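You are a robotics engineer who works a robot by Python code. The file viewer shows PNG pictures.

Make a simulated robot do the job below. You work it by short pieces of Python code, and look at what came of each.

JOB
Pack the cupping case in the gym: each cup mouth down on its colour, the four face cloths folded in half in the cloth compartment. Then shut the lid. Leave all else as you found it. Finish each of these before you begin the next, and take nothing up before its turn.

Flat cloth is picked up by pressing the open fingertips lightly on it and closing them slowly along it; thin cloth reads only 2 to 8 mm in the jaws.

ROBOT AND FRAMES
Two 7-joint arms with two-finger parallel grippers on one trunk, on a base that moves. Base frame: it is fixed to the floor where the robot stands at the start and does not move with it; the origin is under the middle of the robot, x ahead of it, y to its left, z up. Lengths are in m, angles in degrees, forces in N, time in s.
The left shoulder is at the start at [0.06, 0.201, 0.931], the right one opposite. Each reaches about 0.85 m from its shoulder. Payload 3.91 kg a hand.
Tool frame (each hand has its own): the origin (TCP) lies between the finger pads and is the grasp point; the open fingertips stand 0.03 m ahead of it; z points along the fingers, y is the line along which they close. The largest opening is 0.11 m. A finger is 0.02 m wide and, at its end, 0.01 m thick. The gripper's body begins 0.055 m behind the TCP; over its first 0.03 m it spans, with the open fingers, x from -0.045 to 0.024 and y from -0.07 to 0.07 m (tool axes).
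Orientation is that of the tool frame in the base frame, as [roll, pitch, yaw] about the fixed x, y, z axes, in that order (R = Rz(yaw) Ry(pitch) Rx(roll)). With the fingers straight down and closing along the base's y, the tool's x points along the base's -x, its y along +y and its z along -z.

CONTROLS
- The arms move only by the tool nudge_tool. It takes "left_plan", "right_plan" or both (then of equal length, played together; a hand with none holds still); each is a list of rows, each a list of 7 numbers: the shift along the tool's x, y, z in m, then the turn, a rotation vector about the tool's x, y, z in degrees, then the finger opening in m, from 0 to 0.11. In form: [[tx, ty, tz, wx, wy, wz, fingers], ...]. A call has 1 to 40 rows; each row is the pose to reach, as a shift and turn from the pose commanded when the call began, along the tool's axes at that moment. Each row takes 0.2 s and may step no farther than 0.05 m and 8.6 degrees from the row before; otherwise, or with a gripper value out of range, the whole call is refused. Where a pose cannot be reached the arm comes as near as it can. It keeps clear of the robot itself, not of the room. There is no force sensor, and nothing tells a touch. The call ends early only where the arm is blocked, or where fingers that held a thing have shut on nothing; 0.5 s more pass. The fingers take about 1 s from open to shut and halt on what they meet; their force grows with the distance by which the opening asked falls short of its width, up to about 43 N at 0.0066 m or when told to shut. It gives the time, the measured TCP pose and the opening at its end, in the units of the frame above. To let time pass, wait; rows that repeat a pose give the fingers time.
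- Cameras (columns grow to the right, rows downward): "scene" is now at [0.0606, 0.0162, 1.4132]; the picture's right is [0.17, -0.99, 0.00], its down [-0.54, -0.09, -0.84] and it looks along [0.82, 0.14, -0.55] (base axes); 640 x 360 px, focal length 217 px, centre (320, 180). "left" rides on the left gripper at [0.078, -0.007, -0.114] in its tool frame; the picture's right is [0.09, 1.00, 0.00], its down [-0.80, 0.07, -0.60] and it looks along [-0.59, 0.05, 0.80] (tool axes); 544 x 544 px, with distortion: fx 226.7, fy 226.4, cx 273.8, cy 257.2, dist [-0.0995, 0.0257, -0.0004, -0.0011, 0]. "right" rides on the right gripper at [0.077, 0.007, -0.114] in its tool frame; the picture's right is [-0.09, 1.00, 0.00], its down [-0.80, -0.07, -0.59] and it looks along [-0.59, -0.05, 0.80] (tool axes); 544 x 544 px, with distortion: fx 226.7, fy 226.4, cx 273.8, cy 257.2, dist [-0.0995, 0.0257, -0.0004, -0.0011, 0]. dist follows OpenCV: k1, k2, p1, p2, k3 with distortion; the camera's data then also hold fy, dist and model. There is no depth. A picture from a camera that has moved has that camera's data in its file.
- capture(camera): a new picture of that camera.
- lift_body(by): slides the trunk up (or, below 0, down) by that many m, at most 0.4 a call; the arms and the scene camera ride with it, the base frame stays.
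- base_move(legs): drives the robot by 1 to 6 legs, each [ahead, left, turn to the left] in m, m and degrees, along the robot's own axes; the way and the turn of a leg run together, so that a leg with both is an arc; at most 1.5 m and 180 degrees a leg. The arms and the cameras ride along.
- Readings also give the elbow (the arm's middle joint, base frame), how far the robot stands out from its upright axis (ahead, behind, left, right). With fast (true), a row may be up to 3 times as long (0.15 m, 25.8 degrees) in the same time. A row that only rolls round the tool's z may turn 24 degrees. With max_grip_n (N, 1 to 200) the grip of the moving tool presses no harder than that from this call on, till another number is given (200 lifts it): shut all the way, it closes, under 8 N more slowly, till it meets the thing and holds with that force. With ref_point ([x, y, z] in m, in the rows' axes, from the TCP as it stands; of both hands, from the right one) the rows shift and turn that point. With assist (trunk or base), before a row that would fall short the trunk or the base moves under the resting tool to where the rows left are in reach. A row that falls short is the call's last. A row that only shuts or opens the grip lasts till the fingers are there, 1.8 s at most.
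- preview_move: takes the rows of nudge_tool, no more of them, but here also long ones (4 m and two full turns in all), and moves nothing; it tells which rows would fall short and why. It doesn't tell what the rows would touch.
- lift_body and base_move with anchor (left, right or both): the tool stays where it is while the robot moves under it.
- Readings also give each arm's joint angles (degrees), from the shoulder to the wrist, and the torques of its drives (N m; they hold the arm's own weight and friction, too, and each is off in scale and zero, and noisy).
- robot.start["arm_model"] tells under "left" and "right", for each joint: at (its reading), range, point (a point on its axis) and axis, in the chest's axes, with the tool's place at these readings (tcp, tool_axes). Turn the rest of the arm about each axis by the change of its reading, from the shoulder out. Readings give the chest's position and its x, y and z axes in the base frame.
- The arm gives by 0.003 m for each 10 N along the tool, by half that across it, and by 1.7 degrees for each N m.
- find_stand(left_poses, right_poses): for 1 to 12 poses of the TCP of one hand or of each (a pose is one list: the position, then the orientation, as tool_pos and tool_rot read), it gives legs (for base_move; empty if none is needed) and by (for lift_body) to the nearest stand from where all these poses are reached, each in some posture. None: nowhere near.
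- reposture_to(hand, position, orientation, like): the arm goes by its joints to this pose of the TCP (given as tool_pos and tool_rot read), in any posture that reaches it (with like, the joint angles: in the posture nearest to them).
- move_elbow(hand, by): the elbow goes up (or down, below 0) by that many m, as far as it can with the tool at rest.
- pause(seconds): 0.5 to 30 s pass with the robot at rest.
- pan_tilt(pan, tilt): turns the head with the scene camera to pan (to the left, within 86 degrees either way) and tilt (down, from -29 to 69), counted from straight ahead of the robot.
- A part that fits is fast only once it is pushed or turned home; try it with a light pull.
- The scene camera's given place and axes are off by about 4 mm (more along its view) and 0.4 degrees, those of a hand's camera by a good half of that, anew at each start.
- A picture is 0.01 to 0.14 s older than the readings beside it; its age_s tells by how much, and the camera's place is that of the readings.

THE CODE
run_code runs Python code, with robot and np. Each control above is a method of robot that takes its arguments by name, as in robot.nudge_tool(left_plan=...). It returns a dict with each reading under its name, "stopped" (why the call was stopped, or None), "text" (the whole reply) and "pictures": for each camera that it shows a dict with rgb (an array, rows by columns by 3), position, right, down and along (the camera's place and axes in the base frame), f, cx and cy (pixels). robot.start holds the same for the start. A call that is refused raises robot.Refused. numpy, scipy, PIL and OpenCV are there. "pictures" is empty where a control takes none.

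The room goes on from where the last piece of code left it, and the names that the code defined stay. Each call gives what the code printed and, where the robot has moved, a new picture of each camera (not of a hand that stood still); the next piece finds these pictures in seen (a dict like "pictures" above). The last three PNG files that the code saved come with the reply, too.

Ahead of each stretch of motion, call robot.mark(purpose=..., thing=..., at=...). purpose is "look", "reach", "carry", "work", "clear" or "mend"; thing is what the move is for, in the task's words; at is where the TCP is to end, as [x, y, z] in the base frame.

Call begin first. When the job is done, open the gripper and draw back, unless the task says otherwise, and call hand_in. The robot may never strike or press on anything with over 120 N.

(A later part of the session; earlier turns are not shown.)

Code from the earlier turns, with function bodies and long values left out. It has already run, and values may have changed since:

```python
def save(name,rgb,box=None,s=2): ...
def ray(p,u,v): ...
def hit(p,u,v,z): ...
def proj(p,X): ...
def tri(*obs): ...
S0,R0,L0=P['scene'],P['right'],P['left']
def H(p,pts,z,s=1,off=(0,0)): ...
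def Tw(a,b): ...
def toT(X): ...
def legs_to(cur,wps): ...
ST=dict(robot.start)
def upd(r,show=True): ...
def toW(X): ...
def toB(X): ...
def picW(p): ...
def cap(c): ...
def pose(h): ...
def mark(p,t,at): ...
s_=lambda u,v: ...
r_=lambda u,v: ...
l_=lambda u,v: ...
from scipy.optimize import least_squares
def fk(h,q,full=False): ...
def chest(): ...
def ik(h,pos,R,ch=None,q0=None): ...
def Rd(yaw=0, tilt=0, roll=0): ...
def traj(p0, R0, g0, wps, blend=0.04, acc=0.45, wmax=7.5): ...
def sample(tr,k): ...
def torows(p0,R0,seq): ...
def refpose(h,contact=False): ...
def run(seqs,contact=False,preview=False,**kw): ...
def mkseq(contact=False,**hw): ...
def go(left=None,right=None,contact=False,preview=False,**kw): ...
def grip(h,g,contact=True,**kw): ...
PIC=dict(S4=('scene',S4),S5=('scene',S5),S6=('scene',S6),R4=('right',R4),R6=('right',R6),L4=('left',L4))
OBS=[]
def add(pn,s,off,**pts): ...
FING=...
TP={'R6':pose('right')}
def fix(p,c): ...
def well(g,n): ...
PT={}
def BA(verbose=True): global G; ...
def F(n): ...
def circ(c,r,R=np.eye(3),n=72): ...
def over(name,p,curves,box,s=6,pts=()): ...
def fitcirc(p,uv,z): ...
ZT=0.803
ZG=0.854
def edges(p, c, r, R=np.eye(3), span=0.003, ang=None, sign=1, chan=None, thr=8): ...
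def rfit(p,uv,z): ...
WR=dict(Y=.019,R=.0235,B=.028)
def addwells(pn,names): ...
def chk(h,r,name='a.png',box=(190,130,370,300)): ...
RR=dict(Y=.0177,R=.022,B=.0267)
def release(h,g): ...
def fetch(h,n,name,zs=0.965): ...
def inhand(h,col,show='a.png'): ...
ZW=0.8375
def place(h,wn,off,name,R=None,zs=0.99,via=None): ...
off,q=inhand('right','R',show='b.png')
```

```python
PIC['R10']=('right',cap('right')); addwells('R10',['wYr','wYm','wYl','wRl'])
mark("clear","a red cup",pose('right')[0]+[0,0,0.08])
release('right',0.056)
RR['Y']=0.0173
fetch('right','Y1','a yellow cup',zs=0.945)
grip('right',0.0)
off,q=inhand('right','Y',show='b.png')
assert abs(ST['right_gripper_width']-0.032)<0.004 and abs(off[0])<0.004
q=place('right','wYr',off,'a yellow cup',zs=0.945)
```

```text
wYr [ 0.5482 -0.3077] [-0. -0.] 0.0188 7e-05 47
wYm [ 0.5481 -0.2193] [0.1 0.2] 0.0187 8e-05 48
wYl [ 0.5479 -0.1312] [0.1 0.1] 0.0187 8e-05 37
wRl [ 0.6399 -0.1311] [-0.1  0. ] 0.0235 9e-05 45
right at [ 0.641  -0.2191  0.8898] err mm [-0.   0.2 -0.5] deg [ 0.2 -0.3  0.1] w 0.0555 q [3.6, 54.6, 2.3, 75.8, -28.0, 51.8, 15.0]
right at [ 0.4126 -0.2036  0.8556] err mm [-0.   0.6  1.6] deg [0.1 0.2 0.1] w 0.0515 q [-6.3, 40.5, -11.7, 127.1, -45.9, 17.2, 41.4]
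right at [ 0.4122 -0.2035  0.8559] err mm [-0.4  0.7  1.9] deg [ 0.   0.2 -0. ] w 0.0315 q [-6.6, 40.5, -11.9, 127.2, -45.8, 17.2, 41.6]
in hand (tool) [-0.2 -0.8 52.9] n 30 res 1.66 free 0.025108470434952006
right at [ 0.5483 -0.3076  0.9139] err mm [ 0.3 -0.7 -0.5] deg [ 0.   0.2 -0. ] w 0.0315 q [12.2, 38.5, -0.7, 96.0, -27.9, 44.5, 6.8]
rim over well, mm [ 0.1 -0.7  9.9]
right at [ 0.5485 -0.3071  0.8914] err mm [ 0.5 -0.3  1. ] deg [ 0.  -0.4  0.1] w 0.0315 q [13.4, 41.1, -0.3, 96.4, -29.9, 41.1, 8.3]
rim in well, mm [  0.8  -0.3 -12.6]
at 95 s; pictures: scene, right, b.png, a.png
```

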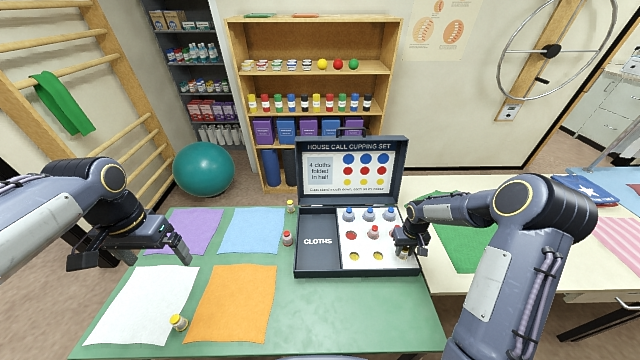

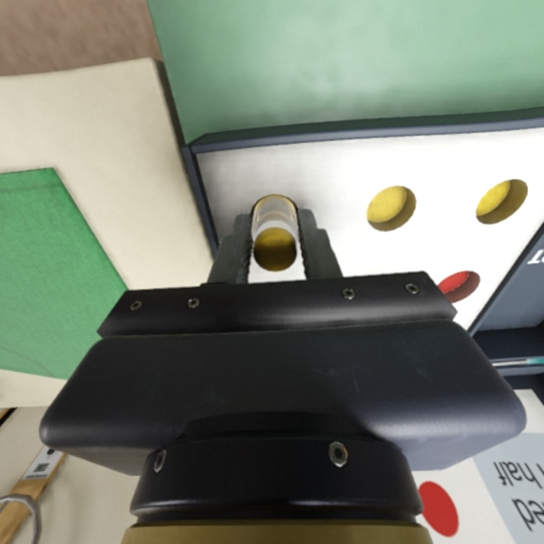

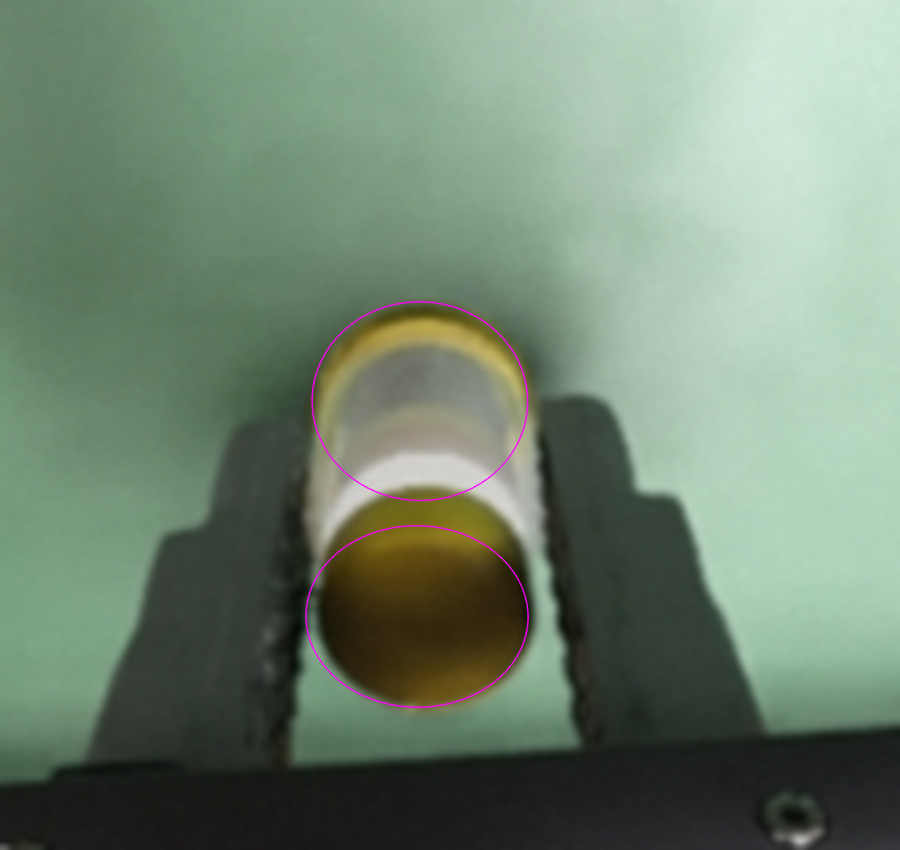

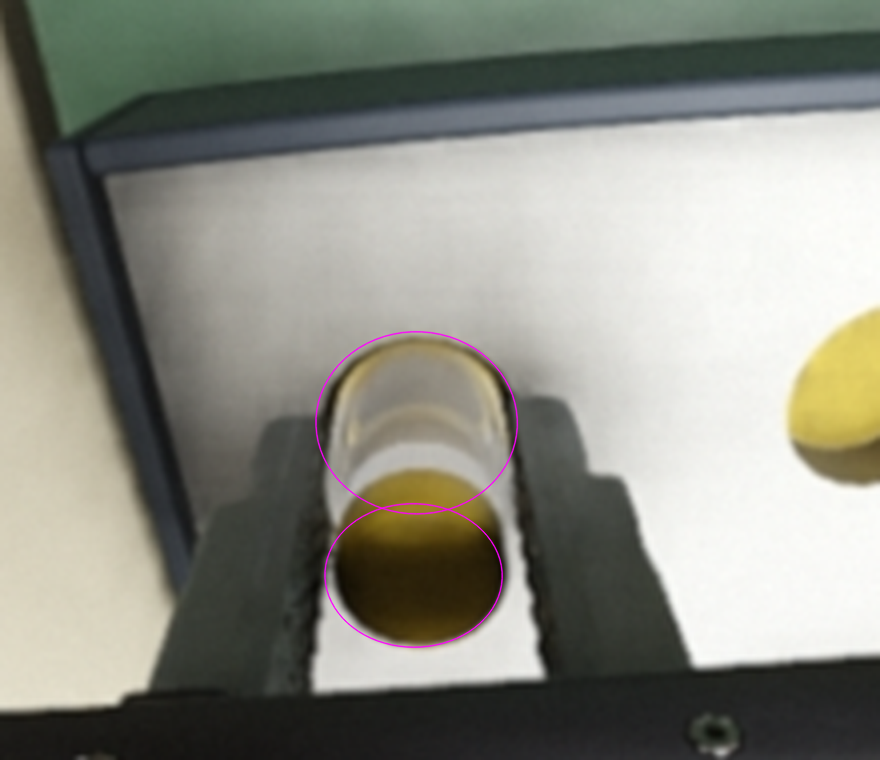

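```python
for n in('R3','Y3'): print(n,[hit(F(o[0]),o[2],o[3],0.863)[:2] for o in OBS if o[1]==n])
print('Y2',hit(F('S4'),399/2.5,659/2.5,.863),hit(F('L4'),318.5,139,.863))
print(ik('left',(.646,.128,.96),Rd(-90)),ik('left',(.646,.128,.854),Rd(-90)),ik('left',(.64,-.131,.89),Rd(-90)))
mark("clear","a yellow cup",[0.38,-0.36,1.0])
release('right',0.048)
p,R=pose('right')
mark("reach","the red cup beside the case",[0.646,0.128,0.96])
go(right=[([p[0],p[1],0.98],R,0.048,0.15),([0.38,-0.36,1.0],Rd(),0.048,0.2)],
   left=[([0.646,0.128,0.96],Rd(-90),0.06,0.2)])
PIC['L11']=('left',cap('left')); TP['L11']=pose('left')
save('a.png',PIC['L11'][1]['rgb'],(150,60,544,320),4)
```

```text
R3 [array([0.6466, 0.1277]), array([0.6458, 0.1277]), array([0.6461, 0.1271])]
Y3 [array([0.8244, 0.133 ]), array([0.8167, 0.1286]), array([0.8182, 0.129 ])]
Y2 [0.3487 0.4239 0.863 ] [0.3493 0.4186 0.863 ]
(array([ -2.,  53.,  13.,  72., -34.,  64., -62.]), 0.0, 0.0) (array([  1.,  64.,  11.,  72., -39.,  53., -59.]), 0.0, 0.0) (array([-28.,  83.,   9.,  40., -28.,  70., -47.]), 0.0, 0.0)
right at [ 0.548  -0.307   0.8915] err mm [ 0.  -0.1  0.1] deg [ 0.  -0.3  0.1] w 0.0484 q [13.4, 41.0, -0.4, 96.5, -29.9, 41.1, 8.3]
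left at [0.6448 0.1281 0.9604] err mm [-1.2  0.1  0.4] deg [0.1 0.2 0.1] w 0.061 q [-3.2, 52.5, 11.2, 72.8, -32.4, 63.3, -62.2]
right at [ 0.3802 -0.3596  0.9996] err mm [ 0.2  0.4 -0.4] deg [-0.1 -0.   0.1] w 0.0484 q [21.7, 5.5, -2.8, 122.5, -25.3, 46.2, -8.2]
at 100 s; pictures: scene, right, left, a.png
```

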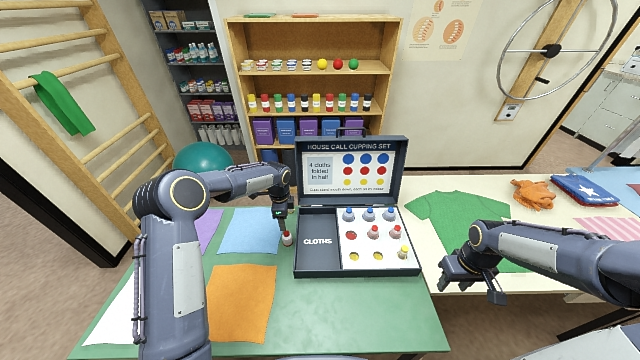

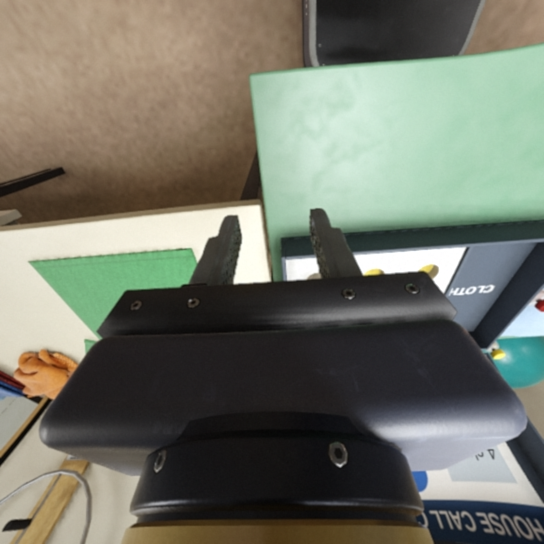

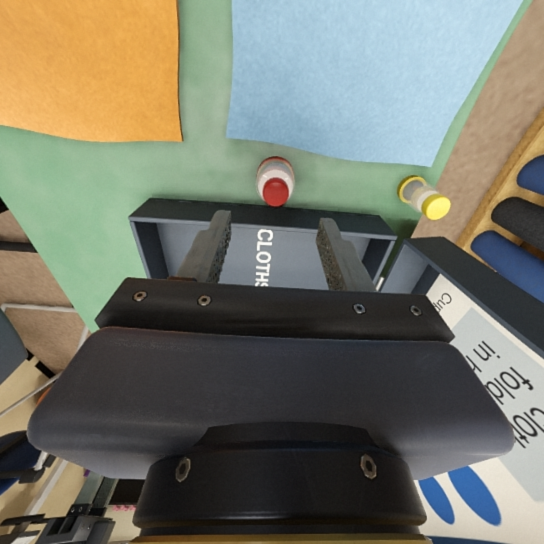

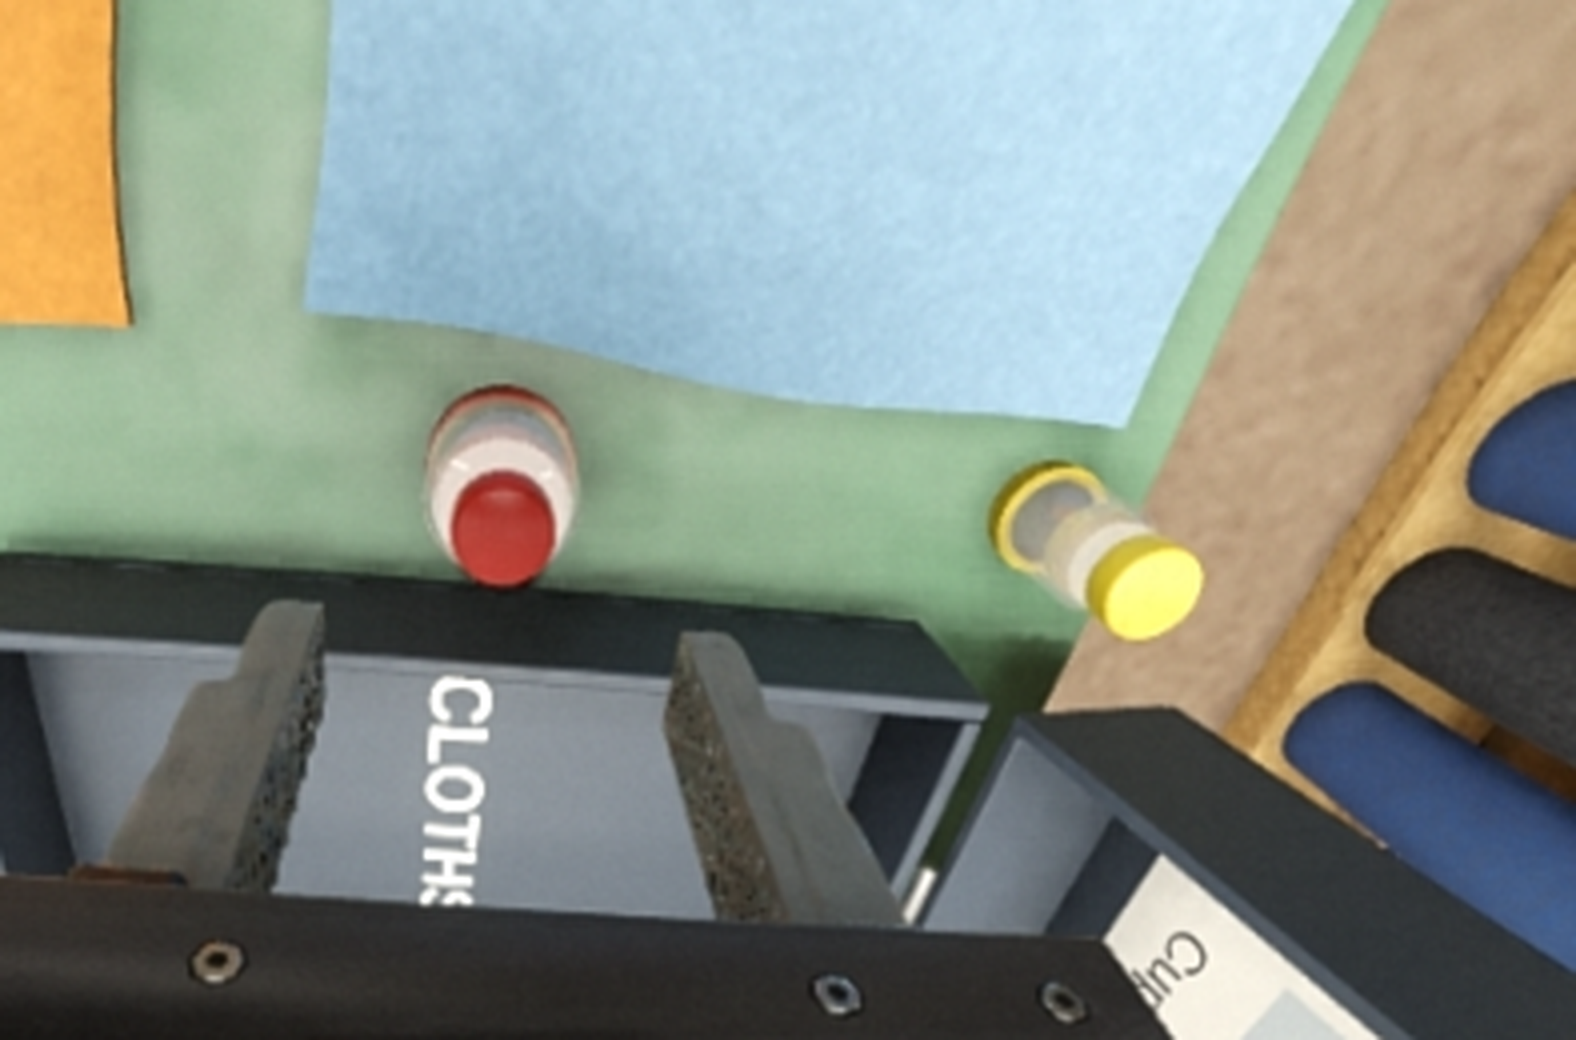

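```python
add('L11',4,(150,60),R3=(503,537),Y3=(1153,592))
add('L11',1,(0,0),cFL=(128.5,217))
add('S4',2.5,(0,0),Y2=(399,659)); add('L4',1,(0,0),Y2=(318.5,139))
FING+=[('L11',(0.01,-0.0315,0.03),323/4+150,603/4+60),('L11',(0.01,0.0315,0.03),682/4+150,632/4+60),('L11',(-0.01,-0.0315,0.03),325/4+150,700/4+60),('L11',(-0.01,0.0315,0.03),665/4+150,722/4+60)]
p,R=TP['L11']; print(proj(F('L11'),[p+R@np.array(f[1]) for f in FING[4:]]),[f[2:] for f in FING[4:]])
BA()
q=F('L11')
print('R3 rim',rfit(q,edges(q,[*PT['R3'][:2],ZT],0.022,span=0.005,ang=np.radians(np.linspace(30,150,30)),chan=lambda im:im[...,1],thr=4),ZT))
print('Y3 rim',rfit(q,edges(q,[*PT['Y3'][:2],ZT],0.0175,span=0.006,ang=np.radians(np.linspace(80,230,30)),chan=lambda im:im[...,2],thr=4),ZT))
print('case BL bottom',hit(q,917/4+150,621/4+60,ZT),'top',hit(q,988/4+150,706/4+60,0.859),'lid low',hit(q,1015/4+150,716/4+60,0.861),'table back',hit(q,1145/4+150,500/4+60,ZT))
save('a.png',q['rgb'],(200,190,360,260),9)
```

```text
[[229.976  211.0208]
 [321.0743 218.1316]
 [230.6244 236.1144]
 [315.6104 242.2302]] [(230.75, 210.75), (320.5, 218.0), (231.25, 235.0), (316.25, 240.5)]
scene [ 1.9  2.9 -2.1] [-0.19  0.25  0.4 ]
left [-2.   0.1 -1.3] [0.12 0.24 0.34]
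right [ 0.6  0.7 -0.2] [ 0.24 -0.31 -0.05]
grid [ 0.6405 -0.2191  0.8509  0.001   0.0922  0.088 ] [0.455  0.2542 0.7773 0.8137 0.099  0.1071] rms 0.7532768463852926
B1 [0.3451 0.0575 0.8624] [0.5 0.4 0.9]
B2 [0.4283 0.072  0.8625] [0.6 0.4 0.9]
B3 [ 0.3899 -0.1241  0.8629] [0.5 0.4 1. ]
R1 [ 0.3514 -0.0329  0.8636] [0.5 0.4 0.9]
R2 [ 0.4236 -0.0297  0.8621] [0.6 0.3 0.9]
R3 [0.6462 0.1269 0.8629] [0.4 0.5 1.2]
Y1 [ 0.4125 -0.2038  0.8635] [1.3 1.1 2.6]
Y2 [0.3487 0.4198 0.8657] [0.9 1.  2.7]
Y3 [0.818  0.1299 0.8629] [2.  0.8 2.2]
cFL [0.4899 0.0879 0.8582] [0.6 0.6 0.8]
cFR [ 0.4908 -0.3566  0.8599] [2.6 3.5 3.4]
  res ('S4', 'Y3') [1.373  2.3514]
  res ('R4', 'wYl') [-0.4973  2.3109]
  res ('R6', 'R1') [ 2.6169 -2.2147]
  res ('R7', 'R1') [-1.1956  2.6957]
  res ('R9', 'wYm') [-2.0782 -0.2959]
R3 rim (array([0.6466, 0.1269]), np.float64(0.02282920170645697), np.float64(0.00014710595162300245), 28)
Y3 rim (array([0.817, 0.13 ]), np.float64(0.01657178452904303), np.float64(9.87692380718457e-05), 24)
case BL bottom [0.7899 0.0891 0.803 ] top [0.7889 0.0896 0.859 ] lid low [0.797  0.0882 0.861 ] table back [0.8505 0.1382 0.803 ]
at 100 s; pictures: a.png
```

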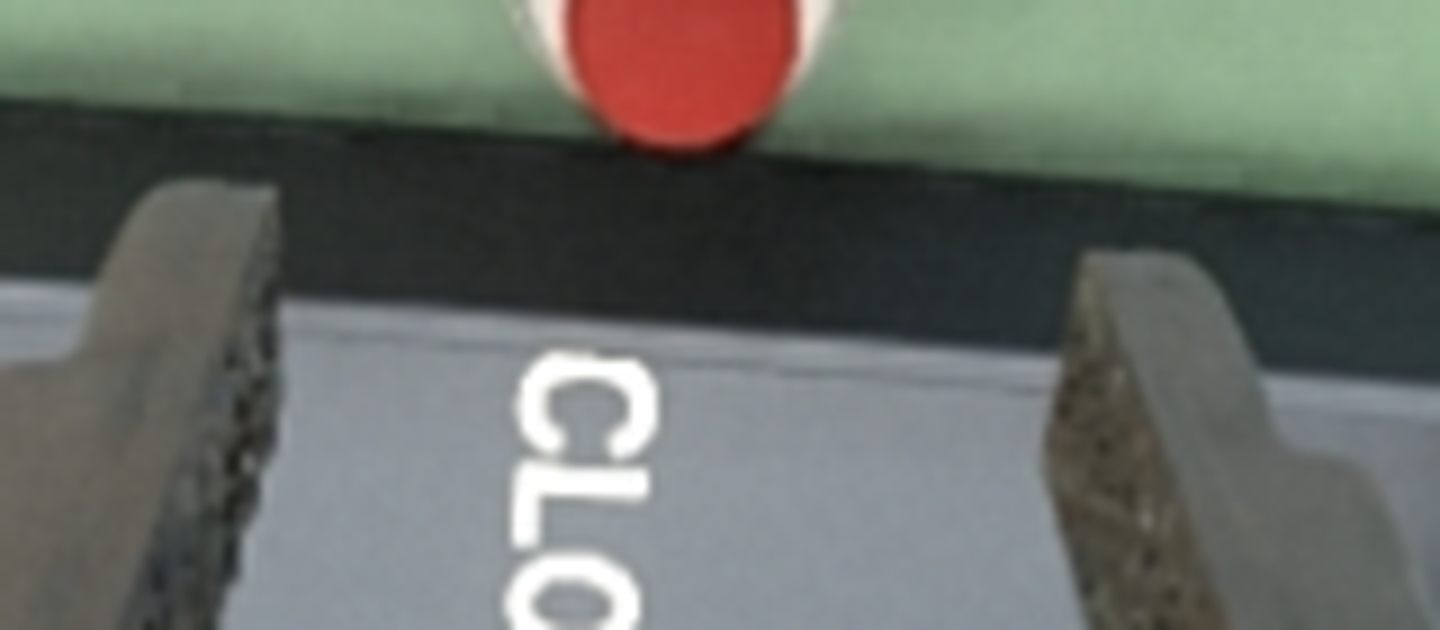

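```python
def inhand(h,col,show='a.png',c0=None,box=(190,130,370,300)):
    q=fix(cap(h),h); p,R=pose(h)
    if c0 is None: c0=np.array([p[0],p[1],ZT])
    d=q['position']-c0; a0=np.arctan2(d[1],d[0]); ch=2 if col=='Y' else 1
    uv=edges(q,c0,RR[col],span=0.005,ang=a0+np.radians(np.linspace(-55,55,30)),chan=lambda im:im[...,ch],thr=4)
    X=np.array([hit(q,u,v,ZT)[:2] for u,v in uv])
    s=least_squares(lambda c:(np.linalg.norm(X-c,axis=1)-RR[col])/0.0003,c0[:2],loss='soft_l1')
    c=np.array([*s.x,ZT]); off=R.T@(c-p)
    print('in hand (tool)',(off*1000).round(1),'n',len(uv),'res',np.median(abs(s.fun)).round(2),'free',fitcirc(q,uv,ZT)[1])
    if show: over(show,q,[circ(c,RR[col]),circ(c+[0,0,0.060],0.013)],box,5)
    return off,q
def hover(h,wn,off,name,R,zs=0.955,via=None,dz=0.024):
    p,R0=pose(h); w=well(G,wn); t=np.array([w[0],w[1],ZW])-R@off
    mark("carry",name,t)
    go(**{h:[(p+[0,0,zs-0.051-ZT],R0,0,0.15,0.03)]+(via or [])+[(t+[0,0,zs-0.051-ZW],R,0,0.22,0.04),(t+[0,0,dz],R,0,0.12)]})
    p,Rm=pose(h); print('rim over well, mm',((p+Rm@off-w)*1000).round(1)); return t
def lower(h,wn,off,t,R):
    w=well(G,wn)
    go(**{h:[(t+[0,0,0.015],R,0,0.04,0.002),(t,R,0,0.035)]})
    p,Rm=pose(h); print('rim in well, mm',((p+Rm@off-w)*1000).round(1))
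    q=fix(cap(h),h); over('a.png',q,[circ(p+Rm@off+[0,0,0.06],0.013),circ(w,WR[wn[1]])],(170,110,390,300),4); return q
x,y=0.6464,0.1269
mark("reach","the red cup beside the case",[x,y,ZG])
go(left=[([x,y,0.91],Rd(-90),0.06,0.12,0),([x,y,ZG],Rd(-90),0.06,0.08)])
grip('left',0.0,max_grip_n=15)
off,q=inhand('left','R',show='b.png')
assert abs(ST['left_gripper_width']-0.042)<0.003 and abs(off[0])<0.004
t=hover('left','wRl',off,'a red cup',Rd(-90),dz=0.028)
PIC['L12']=('left',cap('left')); q=F('L12'); p,R=pose('left')
addwells('L12',['wYl'])
print('own well arc',rfit(q,edges(q,well(G,'wRl'),.0235,ang=np.radians(np.linspace(40,140,30))),G[2]),well(G,'wRl'))
over('a.png',q,[circ(p+R@off,0.022),circ(well(G,'wRl'),.0235),circ(well(G,'wYl'),.0188)],(100,110,450,300),4);
```

```text
left at [0.6473 0.1272 0.8542] err mm [0.9 0.3 0.2] deg [ 0.1 -0.2  0.1] w 0.061 q [-1.1, 63.3, 8.0, 72.7, -35.7, 51.5, -60.3]
left at [0.6467 0.1271 0.8545] err mm [0.3 0.2 0.5] deg [ 0.  -0.1  0.1] w 0.0416 q [-1.0, 63.3, 8.1, 72.8, -35.6, 51.6, -60.5]
in hand (tool) [ 0.1  0.1 51.5] n 30 res 0.22 free 0.021431500810315866
left at [ 0.6392 -0.1319  0.9172] err mm [-1.1 -0.7  0.2] deg [ 0.  -0.1  0.1] w 0.0416 q [-27.8, 80.0, 11.3, 41.3, -29.8, 72.3, -46.1]
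rim over well, mm [-1.  -0.7 14.8]
wYl [ 0.5475 -0.1317] [-0.8 -0.5] 0.0188 8e-05 46
own well arc (array([ 0.6401, -0.131 ]), np.float64(0.02338429212294695), np.float64(7.661822739395762e-05), 29) [ 0.6404 -0.1311  0.8509]
at 106 s; pictures: scene, left, b.png, a.png
```

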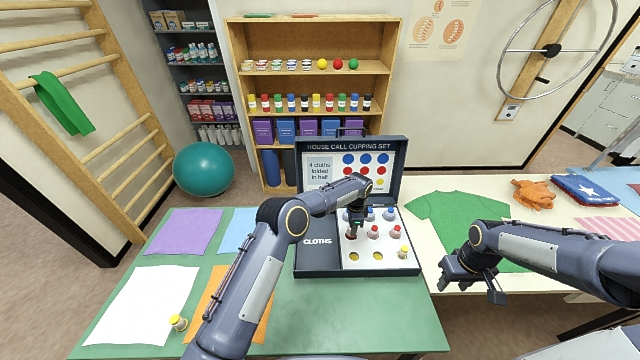

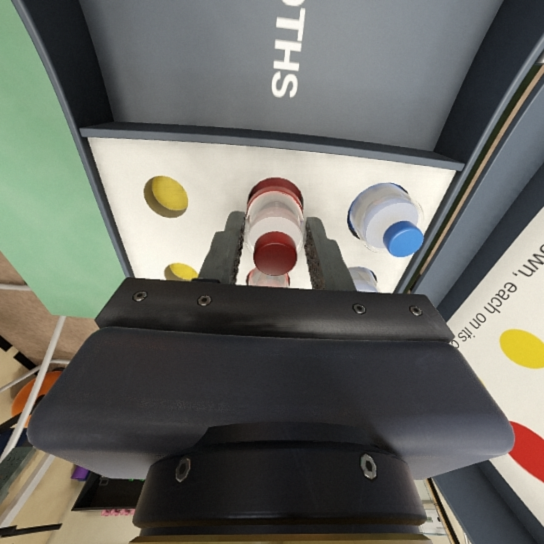

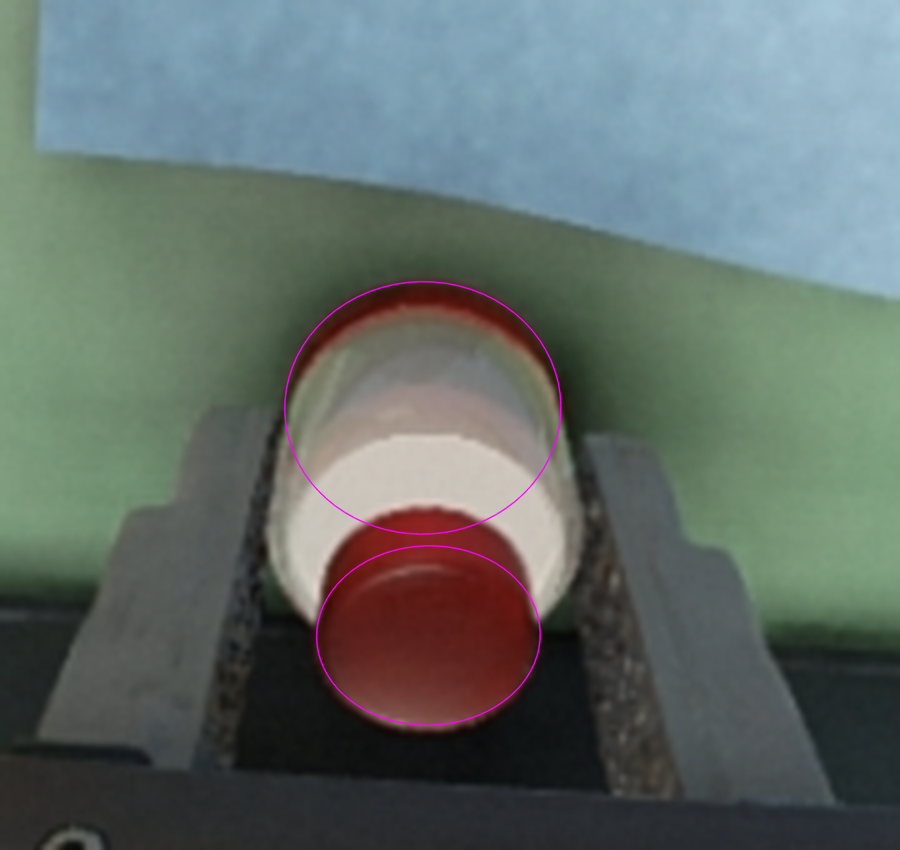

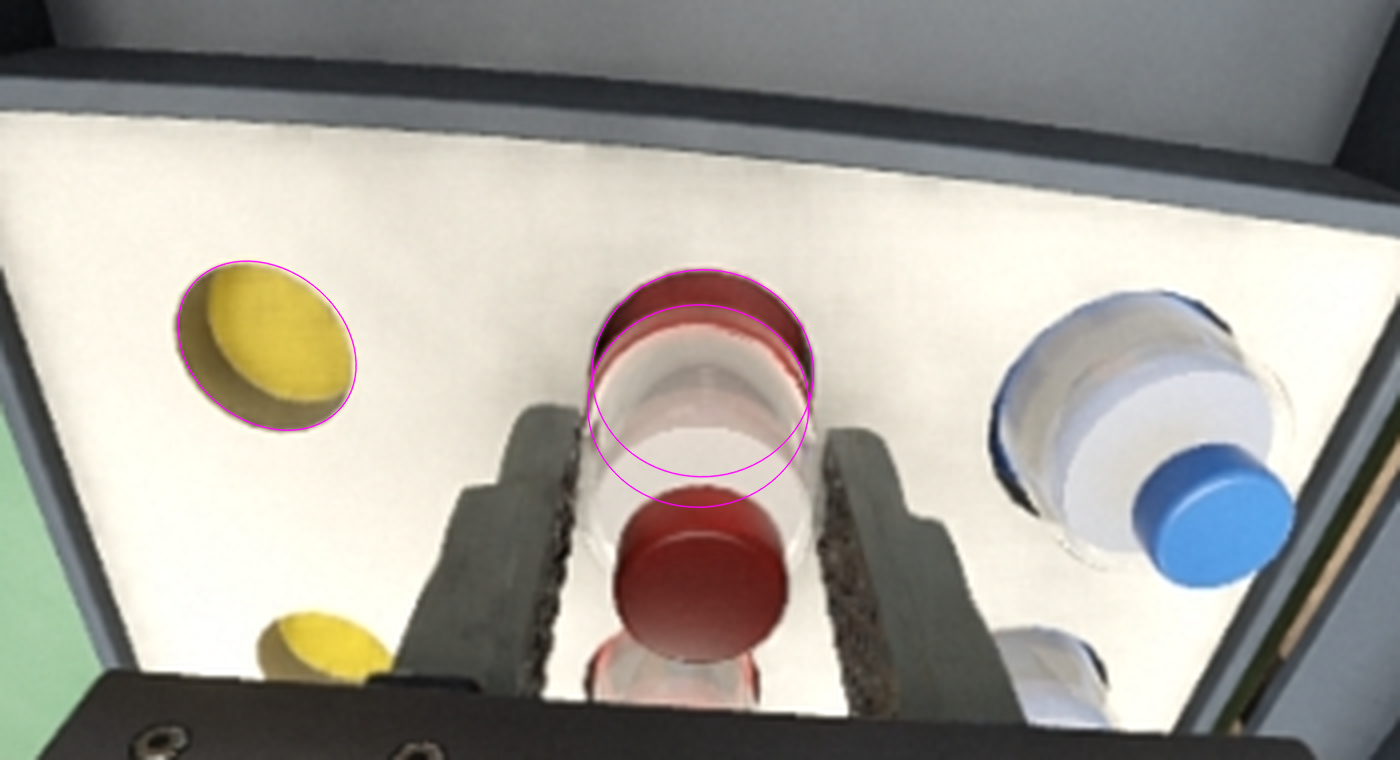

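```python
q=lower('left','wRl',off,t+[-0.0003,0,0],Rd(-90)); os_=pose('left')[0][2]-t[2]
import shutil; shutil.copy('a.png','c.png')
assert os_<0.004
mark("clear","a red cup",pose('left')[0]+[0,0,0.08])
release('left',0.056)
p,R=pose('left'); x,y=PT['Y2'][:2]; Ry=Rd(-45)
mark("reach","the yellow cup between the cloths",[x,y,ZG])
go(left=[([p[0],p[1],0.965],R,0.056,0.15,0.03),([x,y,0.965],Ry,0.052,0.22,0.05),([x,y,0.90],Ry,0.052,0.15,0),([x,y,ZG],Ry,0.052,0.08)])
grip('left',0.0)
off,q=inhand('left','Y',show='b.png')
```

```text
left at [ 0.6405 -0.1309  0.8903] err mm [0.5 0.4 1.3] deg [-0.  -0.  -0.4] w 0.0416 q [-27.0, 82.5, 10.9, 41.0, -30.2, 70.0, -46.8]
rim in well, mm [  0.2   0.4 -12.1]
left at [ 0.6407 -0.1307  0.8892] err mm [ 0.7  0.5 -0.8] deg [-0.  -0.  -0.4] w 0.0556 q [-27.0, 82.7, 10.9, 40.9, -30.2, 70.0, -46.8]
left at [0.3481 0.4193 0.8531] err mm [-0.6 -0.5 -0.9] deg [-0.2 -0.2  0.2] w 0.0526 q [33.5, 28.4, -14.6, 123.0, -24.5, 16.3, -67.2]
left at [0.348  0.4193 0.8541] err mm [-0.8 -0.5  0.1] deg [-0.3 -0.1  0.2] w 0.0313 q [33.6, 28.2, -14.5, 123.0, -24.5, 16.6, -67.3]
in hand (tool) [ 0.3 -0.3 51.1] n 30 res 0.73 free 0.014211822346971931
at 116 s; pictures: scene, left, a.png, c.png, b.png
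```

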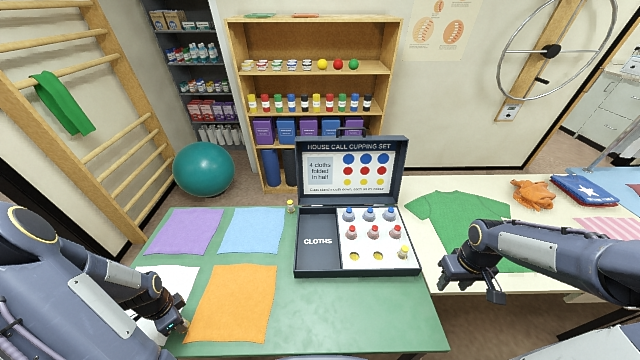

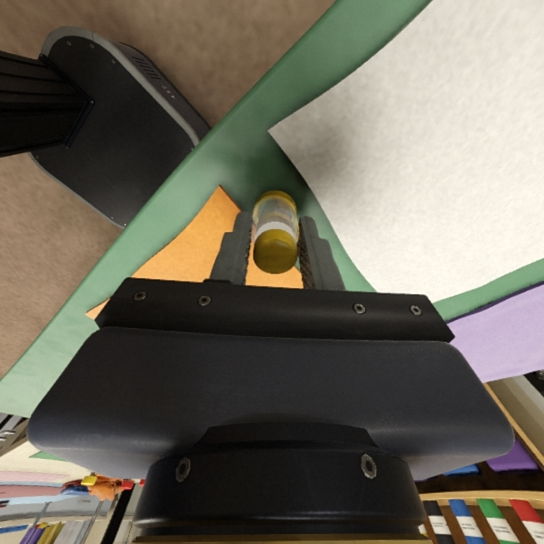

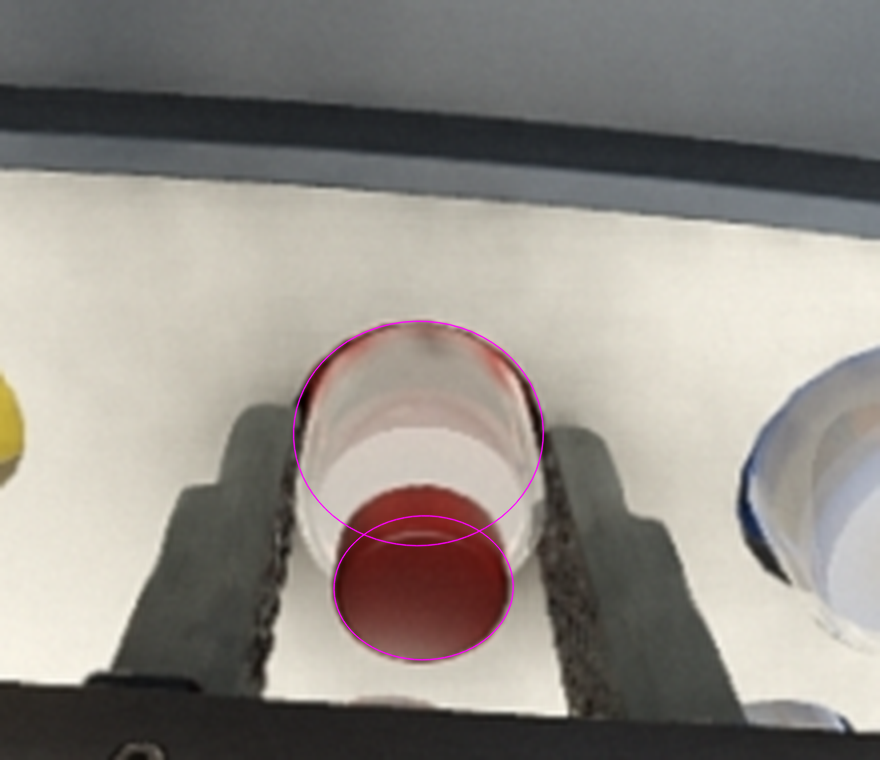

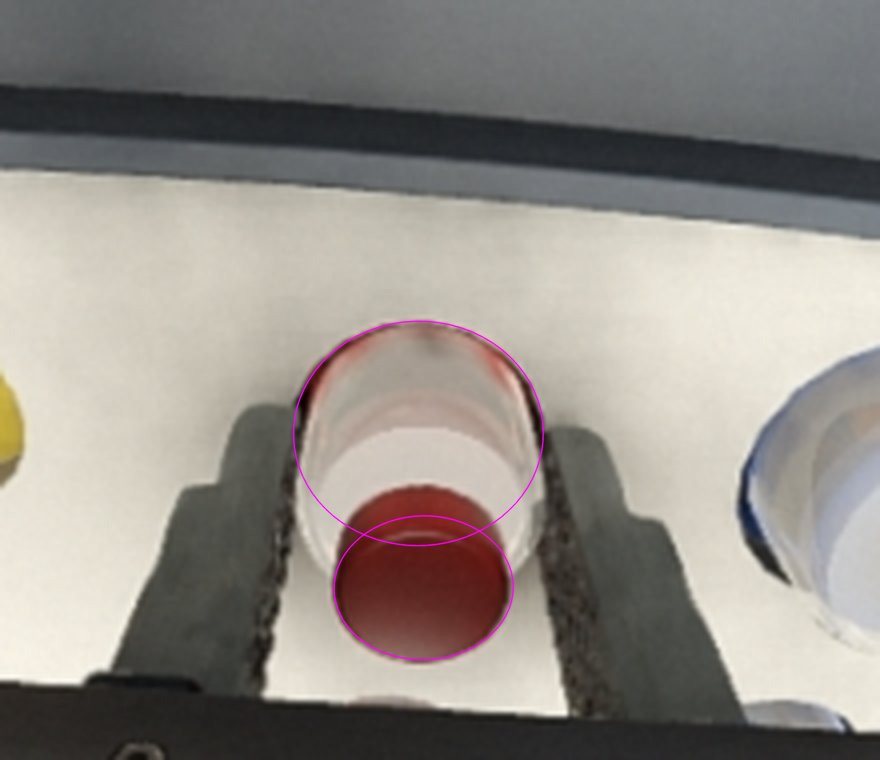

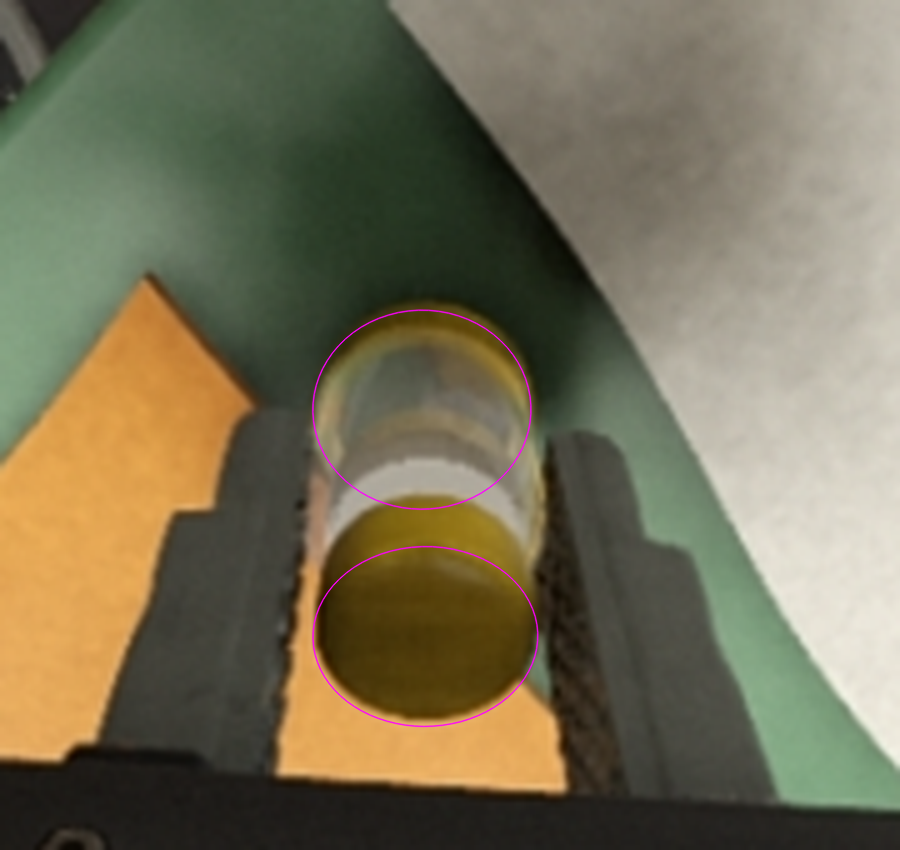

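```python
def inhandY(h,c0=None,show='b.png',box=(190,130,370,300)):
    q=fix(cap(h),h); p,R=pose(h)
    if c0 is None: c0=np.array([p[0],p[1],ZT])
    d=q['position']-c0; a0=np.arctan2(d[1],d[0])
    uv=edges(q,c0,RR['Y'],span=0.006,ang=a0+np.radians(np.linspace(-55,55,30)),chan=lambda im:im[...,1]-im[...,0],thr=2)
    X=np.array([hit(q,u,v,ZT)[:2] for u,v in uv])
    s=least_squares(lambda c:(np.linalg.norm(X-c,axis=1)-RR['Y'])/0.0003,c0[:2],loss='soft_l1')
    c=np.array([*s.x,ZT]); off=R.T@(c-p)
    print('in hand (tool)',(off*1000).round(1),'n',len(uv),'res',np.median(abs(s.fun)).round(2),'free',fitcirc(q,uv,ZT)[1],'at',c)
    over(show,q,[circ(c,RR['Y']),circ(c+[0,0,0.060],0.013)],box,5); return off,q
off,q=inhandY('left')
if abs(off[0]-0.0013)>0.0007: off=np.array([0.0013,0.0001,0.0511])
off[1]=0.0001
t=hover('left','wYm',off,'a yellow cup',Ry,zs=0.95,via=[([0.46,0.0,0.95],Ry,0,0.22,0.15)])
q=lower('left','wYm',off,t+[-0.0004,-0.0002,0],Ry)
```

```text
in hand (tool) [ 1.5 -0.  51.1] n 30 res 0.64 free 0.01564405425315977 at [0.347  0.4201 0.803 ]
left at [ 0.5487 -0.2211  0.9092] err mm [-0.6 -0.7 -3.4] deg [0.3 0.1 0.1] w 0.0313 q [-40.6, 80.9, 6.9, 47.3, -23.4, 67.9, 10.0]
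rim over well, mm [-0.7 -0.5  7.2]
left at [ 0.5484 -0.2199  0.8896] err mm [-0.5  0.6  1. ] deg [-0.1  0.1 -0.3] w 0.0313 q [-39.9, 82.4, 6.8, 48.0, -23.6, 65.4, 9.5]
rim in well, mm [ -1.    0.3 -12.4]
at 122 s; pictures: scene, left, b.png, a.png
```

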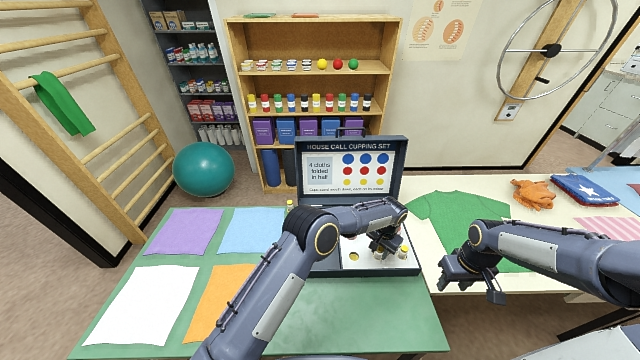

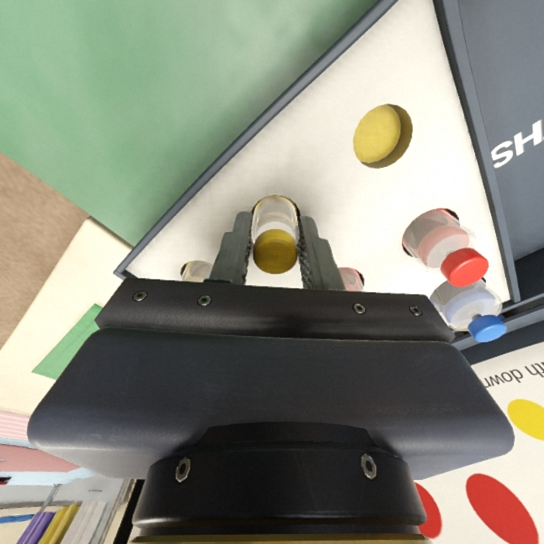

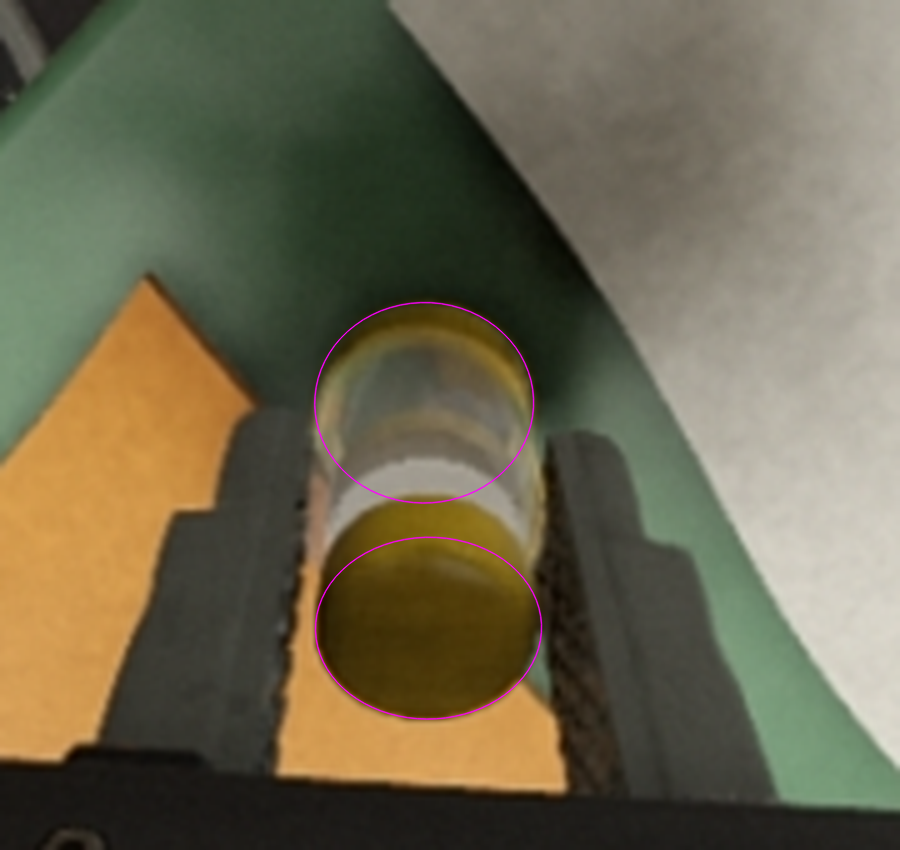

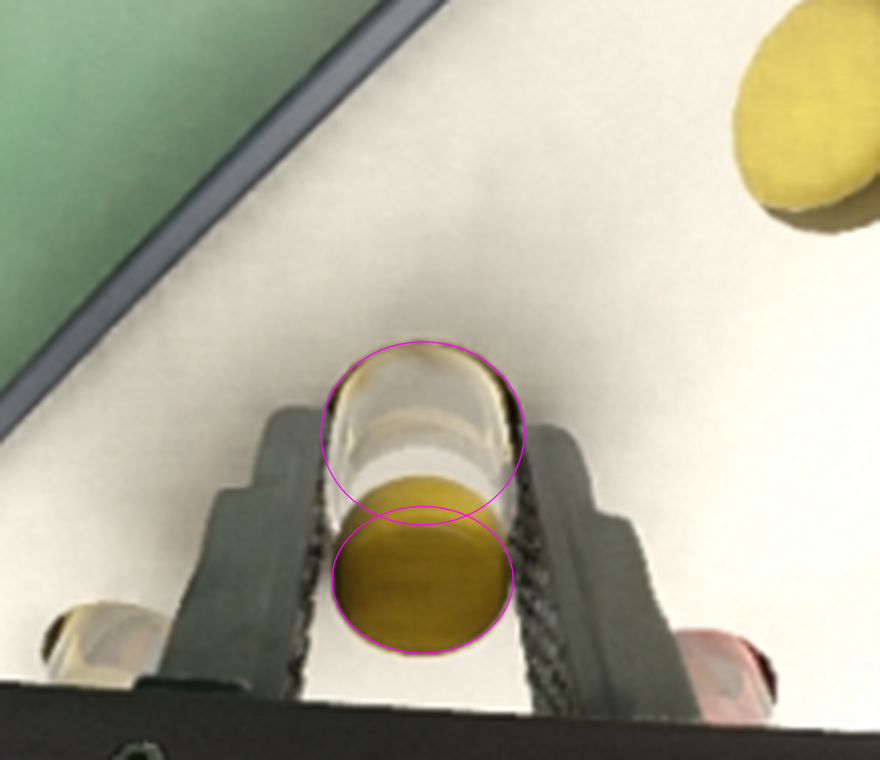

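```python
def boxpts(lo,hi,d=0.006):
    g=[np.linspace(a,b,max(2,int((b-a)/d)+1)) for a,b in zip(lo,hi)]
    X=np.stack(np.meshgrid(*g),-1).reshape(-1,3)
    m=np.zeros(len(X),bool)
    for k in range(3): m|=(X[:,k]==g[k][0])|(X[:,k]==g[k][-1])
    return X[m]
BODY=np.vstack([boxpts((-.045,-.07,-.085),(.024,.07,-.055)),boxpts((-.05,-.072,-.12),(.035,.072,-.085)),boxpts((-.045,-.045,-.25),(.045,.045,-.12),.01),boxpts((.058,-.024,-.14),(.104,.024,-.097),.008)])
def gpts(w):
    f=np.vstack([boxpts((-.01,w/2,.01),(.01,w/2+.010,.03),.004),boxpts((-.011,w/2,-.055),(.011,w/2+.017,.012),.005)])
    return np.vstack([f,f*[1,-1,1],BODY])
def dbox(X,lo,hi):
    lo,hi=np.array(lo),np.array(hi); q=np.maximum(lo-X,X-hi); return np.linalg.norm(np.maximum(q,0),axis=1)+np.minimum(q.max(1),0)
HINGE=np.array([0.793,0,0.860])
def lidframe(X,ang=105):
    a=np.radians(ang); u=np.array([-np.cos(a),0,np.sin(a)]); n=np.array([np.sin(a),0,np.cos(a)]); d=X-HINGE
    return np.stack([d@u,X[:,1],d@n],1)
def clear(p,R,w,ang=105):
    X=gpts(w)@R.T+p
    return dict(case=round(dbox(X,(.49,-.357,.79),(.79,.09,.859)).min(),4),lid=round(dbox(lidframe(X,ang),(0,-.357,0),(.305,.09,.065)).min(),4),table=round(X[:,2].min()-ZT,4))
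S7=fix(cap('scene'),'scene')
print('lid top-left rim',tri((F('S6'),140/7+275,108/7+125),(F('S4'),203/9+270,160/9+70),(F('S5'),160/6+270,130/6+110),(fix(picW(S0),'scene'),940/9+230,412/9+100)))
c=np.array([0.8175,0.130,ZT+0.035])
for yaw in(-45,-55,-65,-75):
    for tilt in(40,50,58):
        R=Rd(yaw,tilt); p=c-R@np.array([0,0,0.015])
        print(yaw,tilt,clear(p,R,0.047),ik('left',p,R),ik('left',p+[0,0,.06],R)[1])
```

```text
lid top-left rim (array([0.8678, 0.0877, 1.1513]), [0.0018, 0.0019, 0.0021, 0.0016])
-45 40 {'case': np.float64(0.0076), 'lid': np.float64(0.0127), 'table': np.float64(0.0171)} (array([ 18.,  79.,  32.,  46., -25.,  34., -50.]), 0.0, 0.0) 0.0
-45 50 {'case': np.float64(0.0083), 'lid': np.float64(0.014), 'table': np.float64(0.0177)} (array([ 27.,  83.,  44.,  51., -30.,  27., -56.]), 0.0, 0.0) 0.0
-45 58 {'case': np.float64(0.0091), 'lid': np.float64(0.0144), 'table': np.float64(0.0062)} (array([ 33.,  88.,  56.,  53., -33.,  24., -63.]), 0.0, 0.0) 0.0
-55 40 {'case': np.float64(0.0114), 'lid': np.float64(0.0178), 'table': np.float64(0.0171)} (array([ 17.,  83.,  33.,  36., -19.,  45., -65.]), 0.0, 0.0) 0.0
-55 50 {'case': np.float64(0.012), 'lid': np.float64(0.0183), 'table': np.float64(0.0177)} (array([ 24.,  85.,  44.,  41., -19.,  40., -73.]), 0.0, 0.0) 0.0
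-55 58 {'case': np.float64(0.012), 'lid': np.float64(0.0192), 'table': np.float64(0.0062)} (array([ 29.,  89.,  54.,  42., -19.,  39., -81.]), 0.0, 0.0) 0.0
-65 40 {'case': np.float64(0.0111), 'lid': np.float64(0.0232), 'table': np.float64(0.0171)} (array([ 13.,  88.,  30.,  20., -12.,  60., -78.]), 0.0, 0.0) 0.0
-65 50 {'case': np.float64(0.0107), 'lid': np.float64(0.0239), 'table': np.float64(0.0177)} (array([ 19.,  90.,  39.,  24.,  -9.,  57., -86.]), 0.0, 0.0) 0.0
-65 58 {'case': np.float64(0.0106), 'lid': np.float64(0.0224), 'table': np.float64(0.0062)} (array([ 22.,  92.,  44.,  23.,  -5.,  57., -93.]), 0.0, 0.0) 0.0
-75 40 {'case': np.float64(0.0146), 'lid': np.float64(0.0287), 'table': np.float64(0.0171)} (array([ 10.,  95.,  23.,   4.,  -3.,  73., -89.]), 5.9, 2.2) 2.9
-75 50 {'case': np.float64(0.014), 'lid': np.float64(0.0272), 'table': np.float64(0.0177)} (array([ 13.,  96.,  28.,   4.,   3.,  73., -95.]), 6.3, 2.4) 2.3
-75 58 {'case': np.float64(0.0139), 'lid': np.float64(0.0252), 'table': np.float64(0.0062)} (array([ 15.,  98.,  31.,   4.,   9.,  73., -99.]), 7.7, 3.0) 2.9
at 122 s; pictures: none, as the robot has not moved
```

```python
R3y=Rd(-55,42); c=np.array([0.8175,0.130,ZT+0.037]); pg=c-R3y@np.array([0,0,0.014]); pre=pg-R3y@np.array([0,0,0.055])
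mark("clear","a yellow cup",pose('left')[0]+[0,0,0.08])
release('left',0.048)
p,R=pose('left')
wp=[([p[0],p[1],0.965],R,0.048,0.15,0.03),([0.68,0.17,0.965],Rd(-55,36),0.048,0.22,0.08),(pre,R3y,0.048,0.15)]
sq=mkseq(left=wp); cl=[clear(a,b,g) for a,b,g in sq['left']]
print({k:min(x[k] for x in cl[3:]) for k in cl[0]}); print(run(sq,preview=True))
assert min(x['lid'] for x in cl)>0.015
mark("reach","the yellow cup by the lid",pg)
run(sq)
q=fix(cap('left'),'left')
d=q['position']-c; a0=np.arctan2(d[1],d[0])
print('Y3 rim',rfit(q,edges(q,[0.8175,0.13,ZT],0.0173,span=0.006,ang=a0+np.radians(np.linspace(-65,65,30)),chan=lambda im:im[...,1]-im[...,0],thr=2),ZT))
over('a.png',q,[circ([0.8175,0.13,ZT],0.0173),circ([0.8175,0.13,0.863],0.013)],(170,110,390,300),5);
```

```text
left at [ 0.5484 -0.2198  0.8896] err mm [-0.5  0.8  0. ] deg [-0.1  0.2 -0.3] w 0.0484 q [-39.9, 82.4, 6.8, 47.9, -23.6, 65.5, 9.5]
{'case': np.float64(0.0395), 'lid': np.float64(0.0399), 'table': np.float64(0.0593)}
every row is in reach
left at [0.7906 0.1689 0.8924] err mm [-0.4  1.   1.1] deg [ 0.  -0.1  0.3] w 0.0484 q [23.4, 73.3, 36.0, 50.0, -19.6, 42.1, -63.8]
Y3 rim (array([0.8153, 0.1325]), np.float64(0.016395890424031164), np.float64(0.00013006448468690755), 27)
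at 127 s; pictures: scene, left, a.png
```

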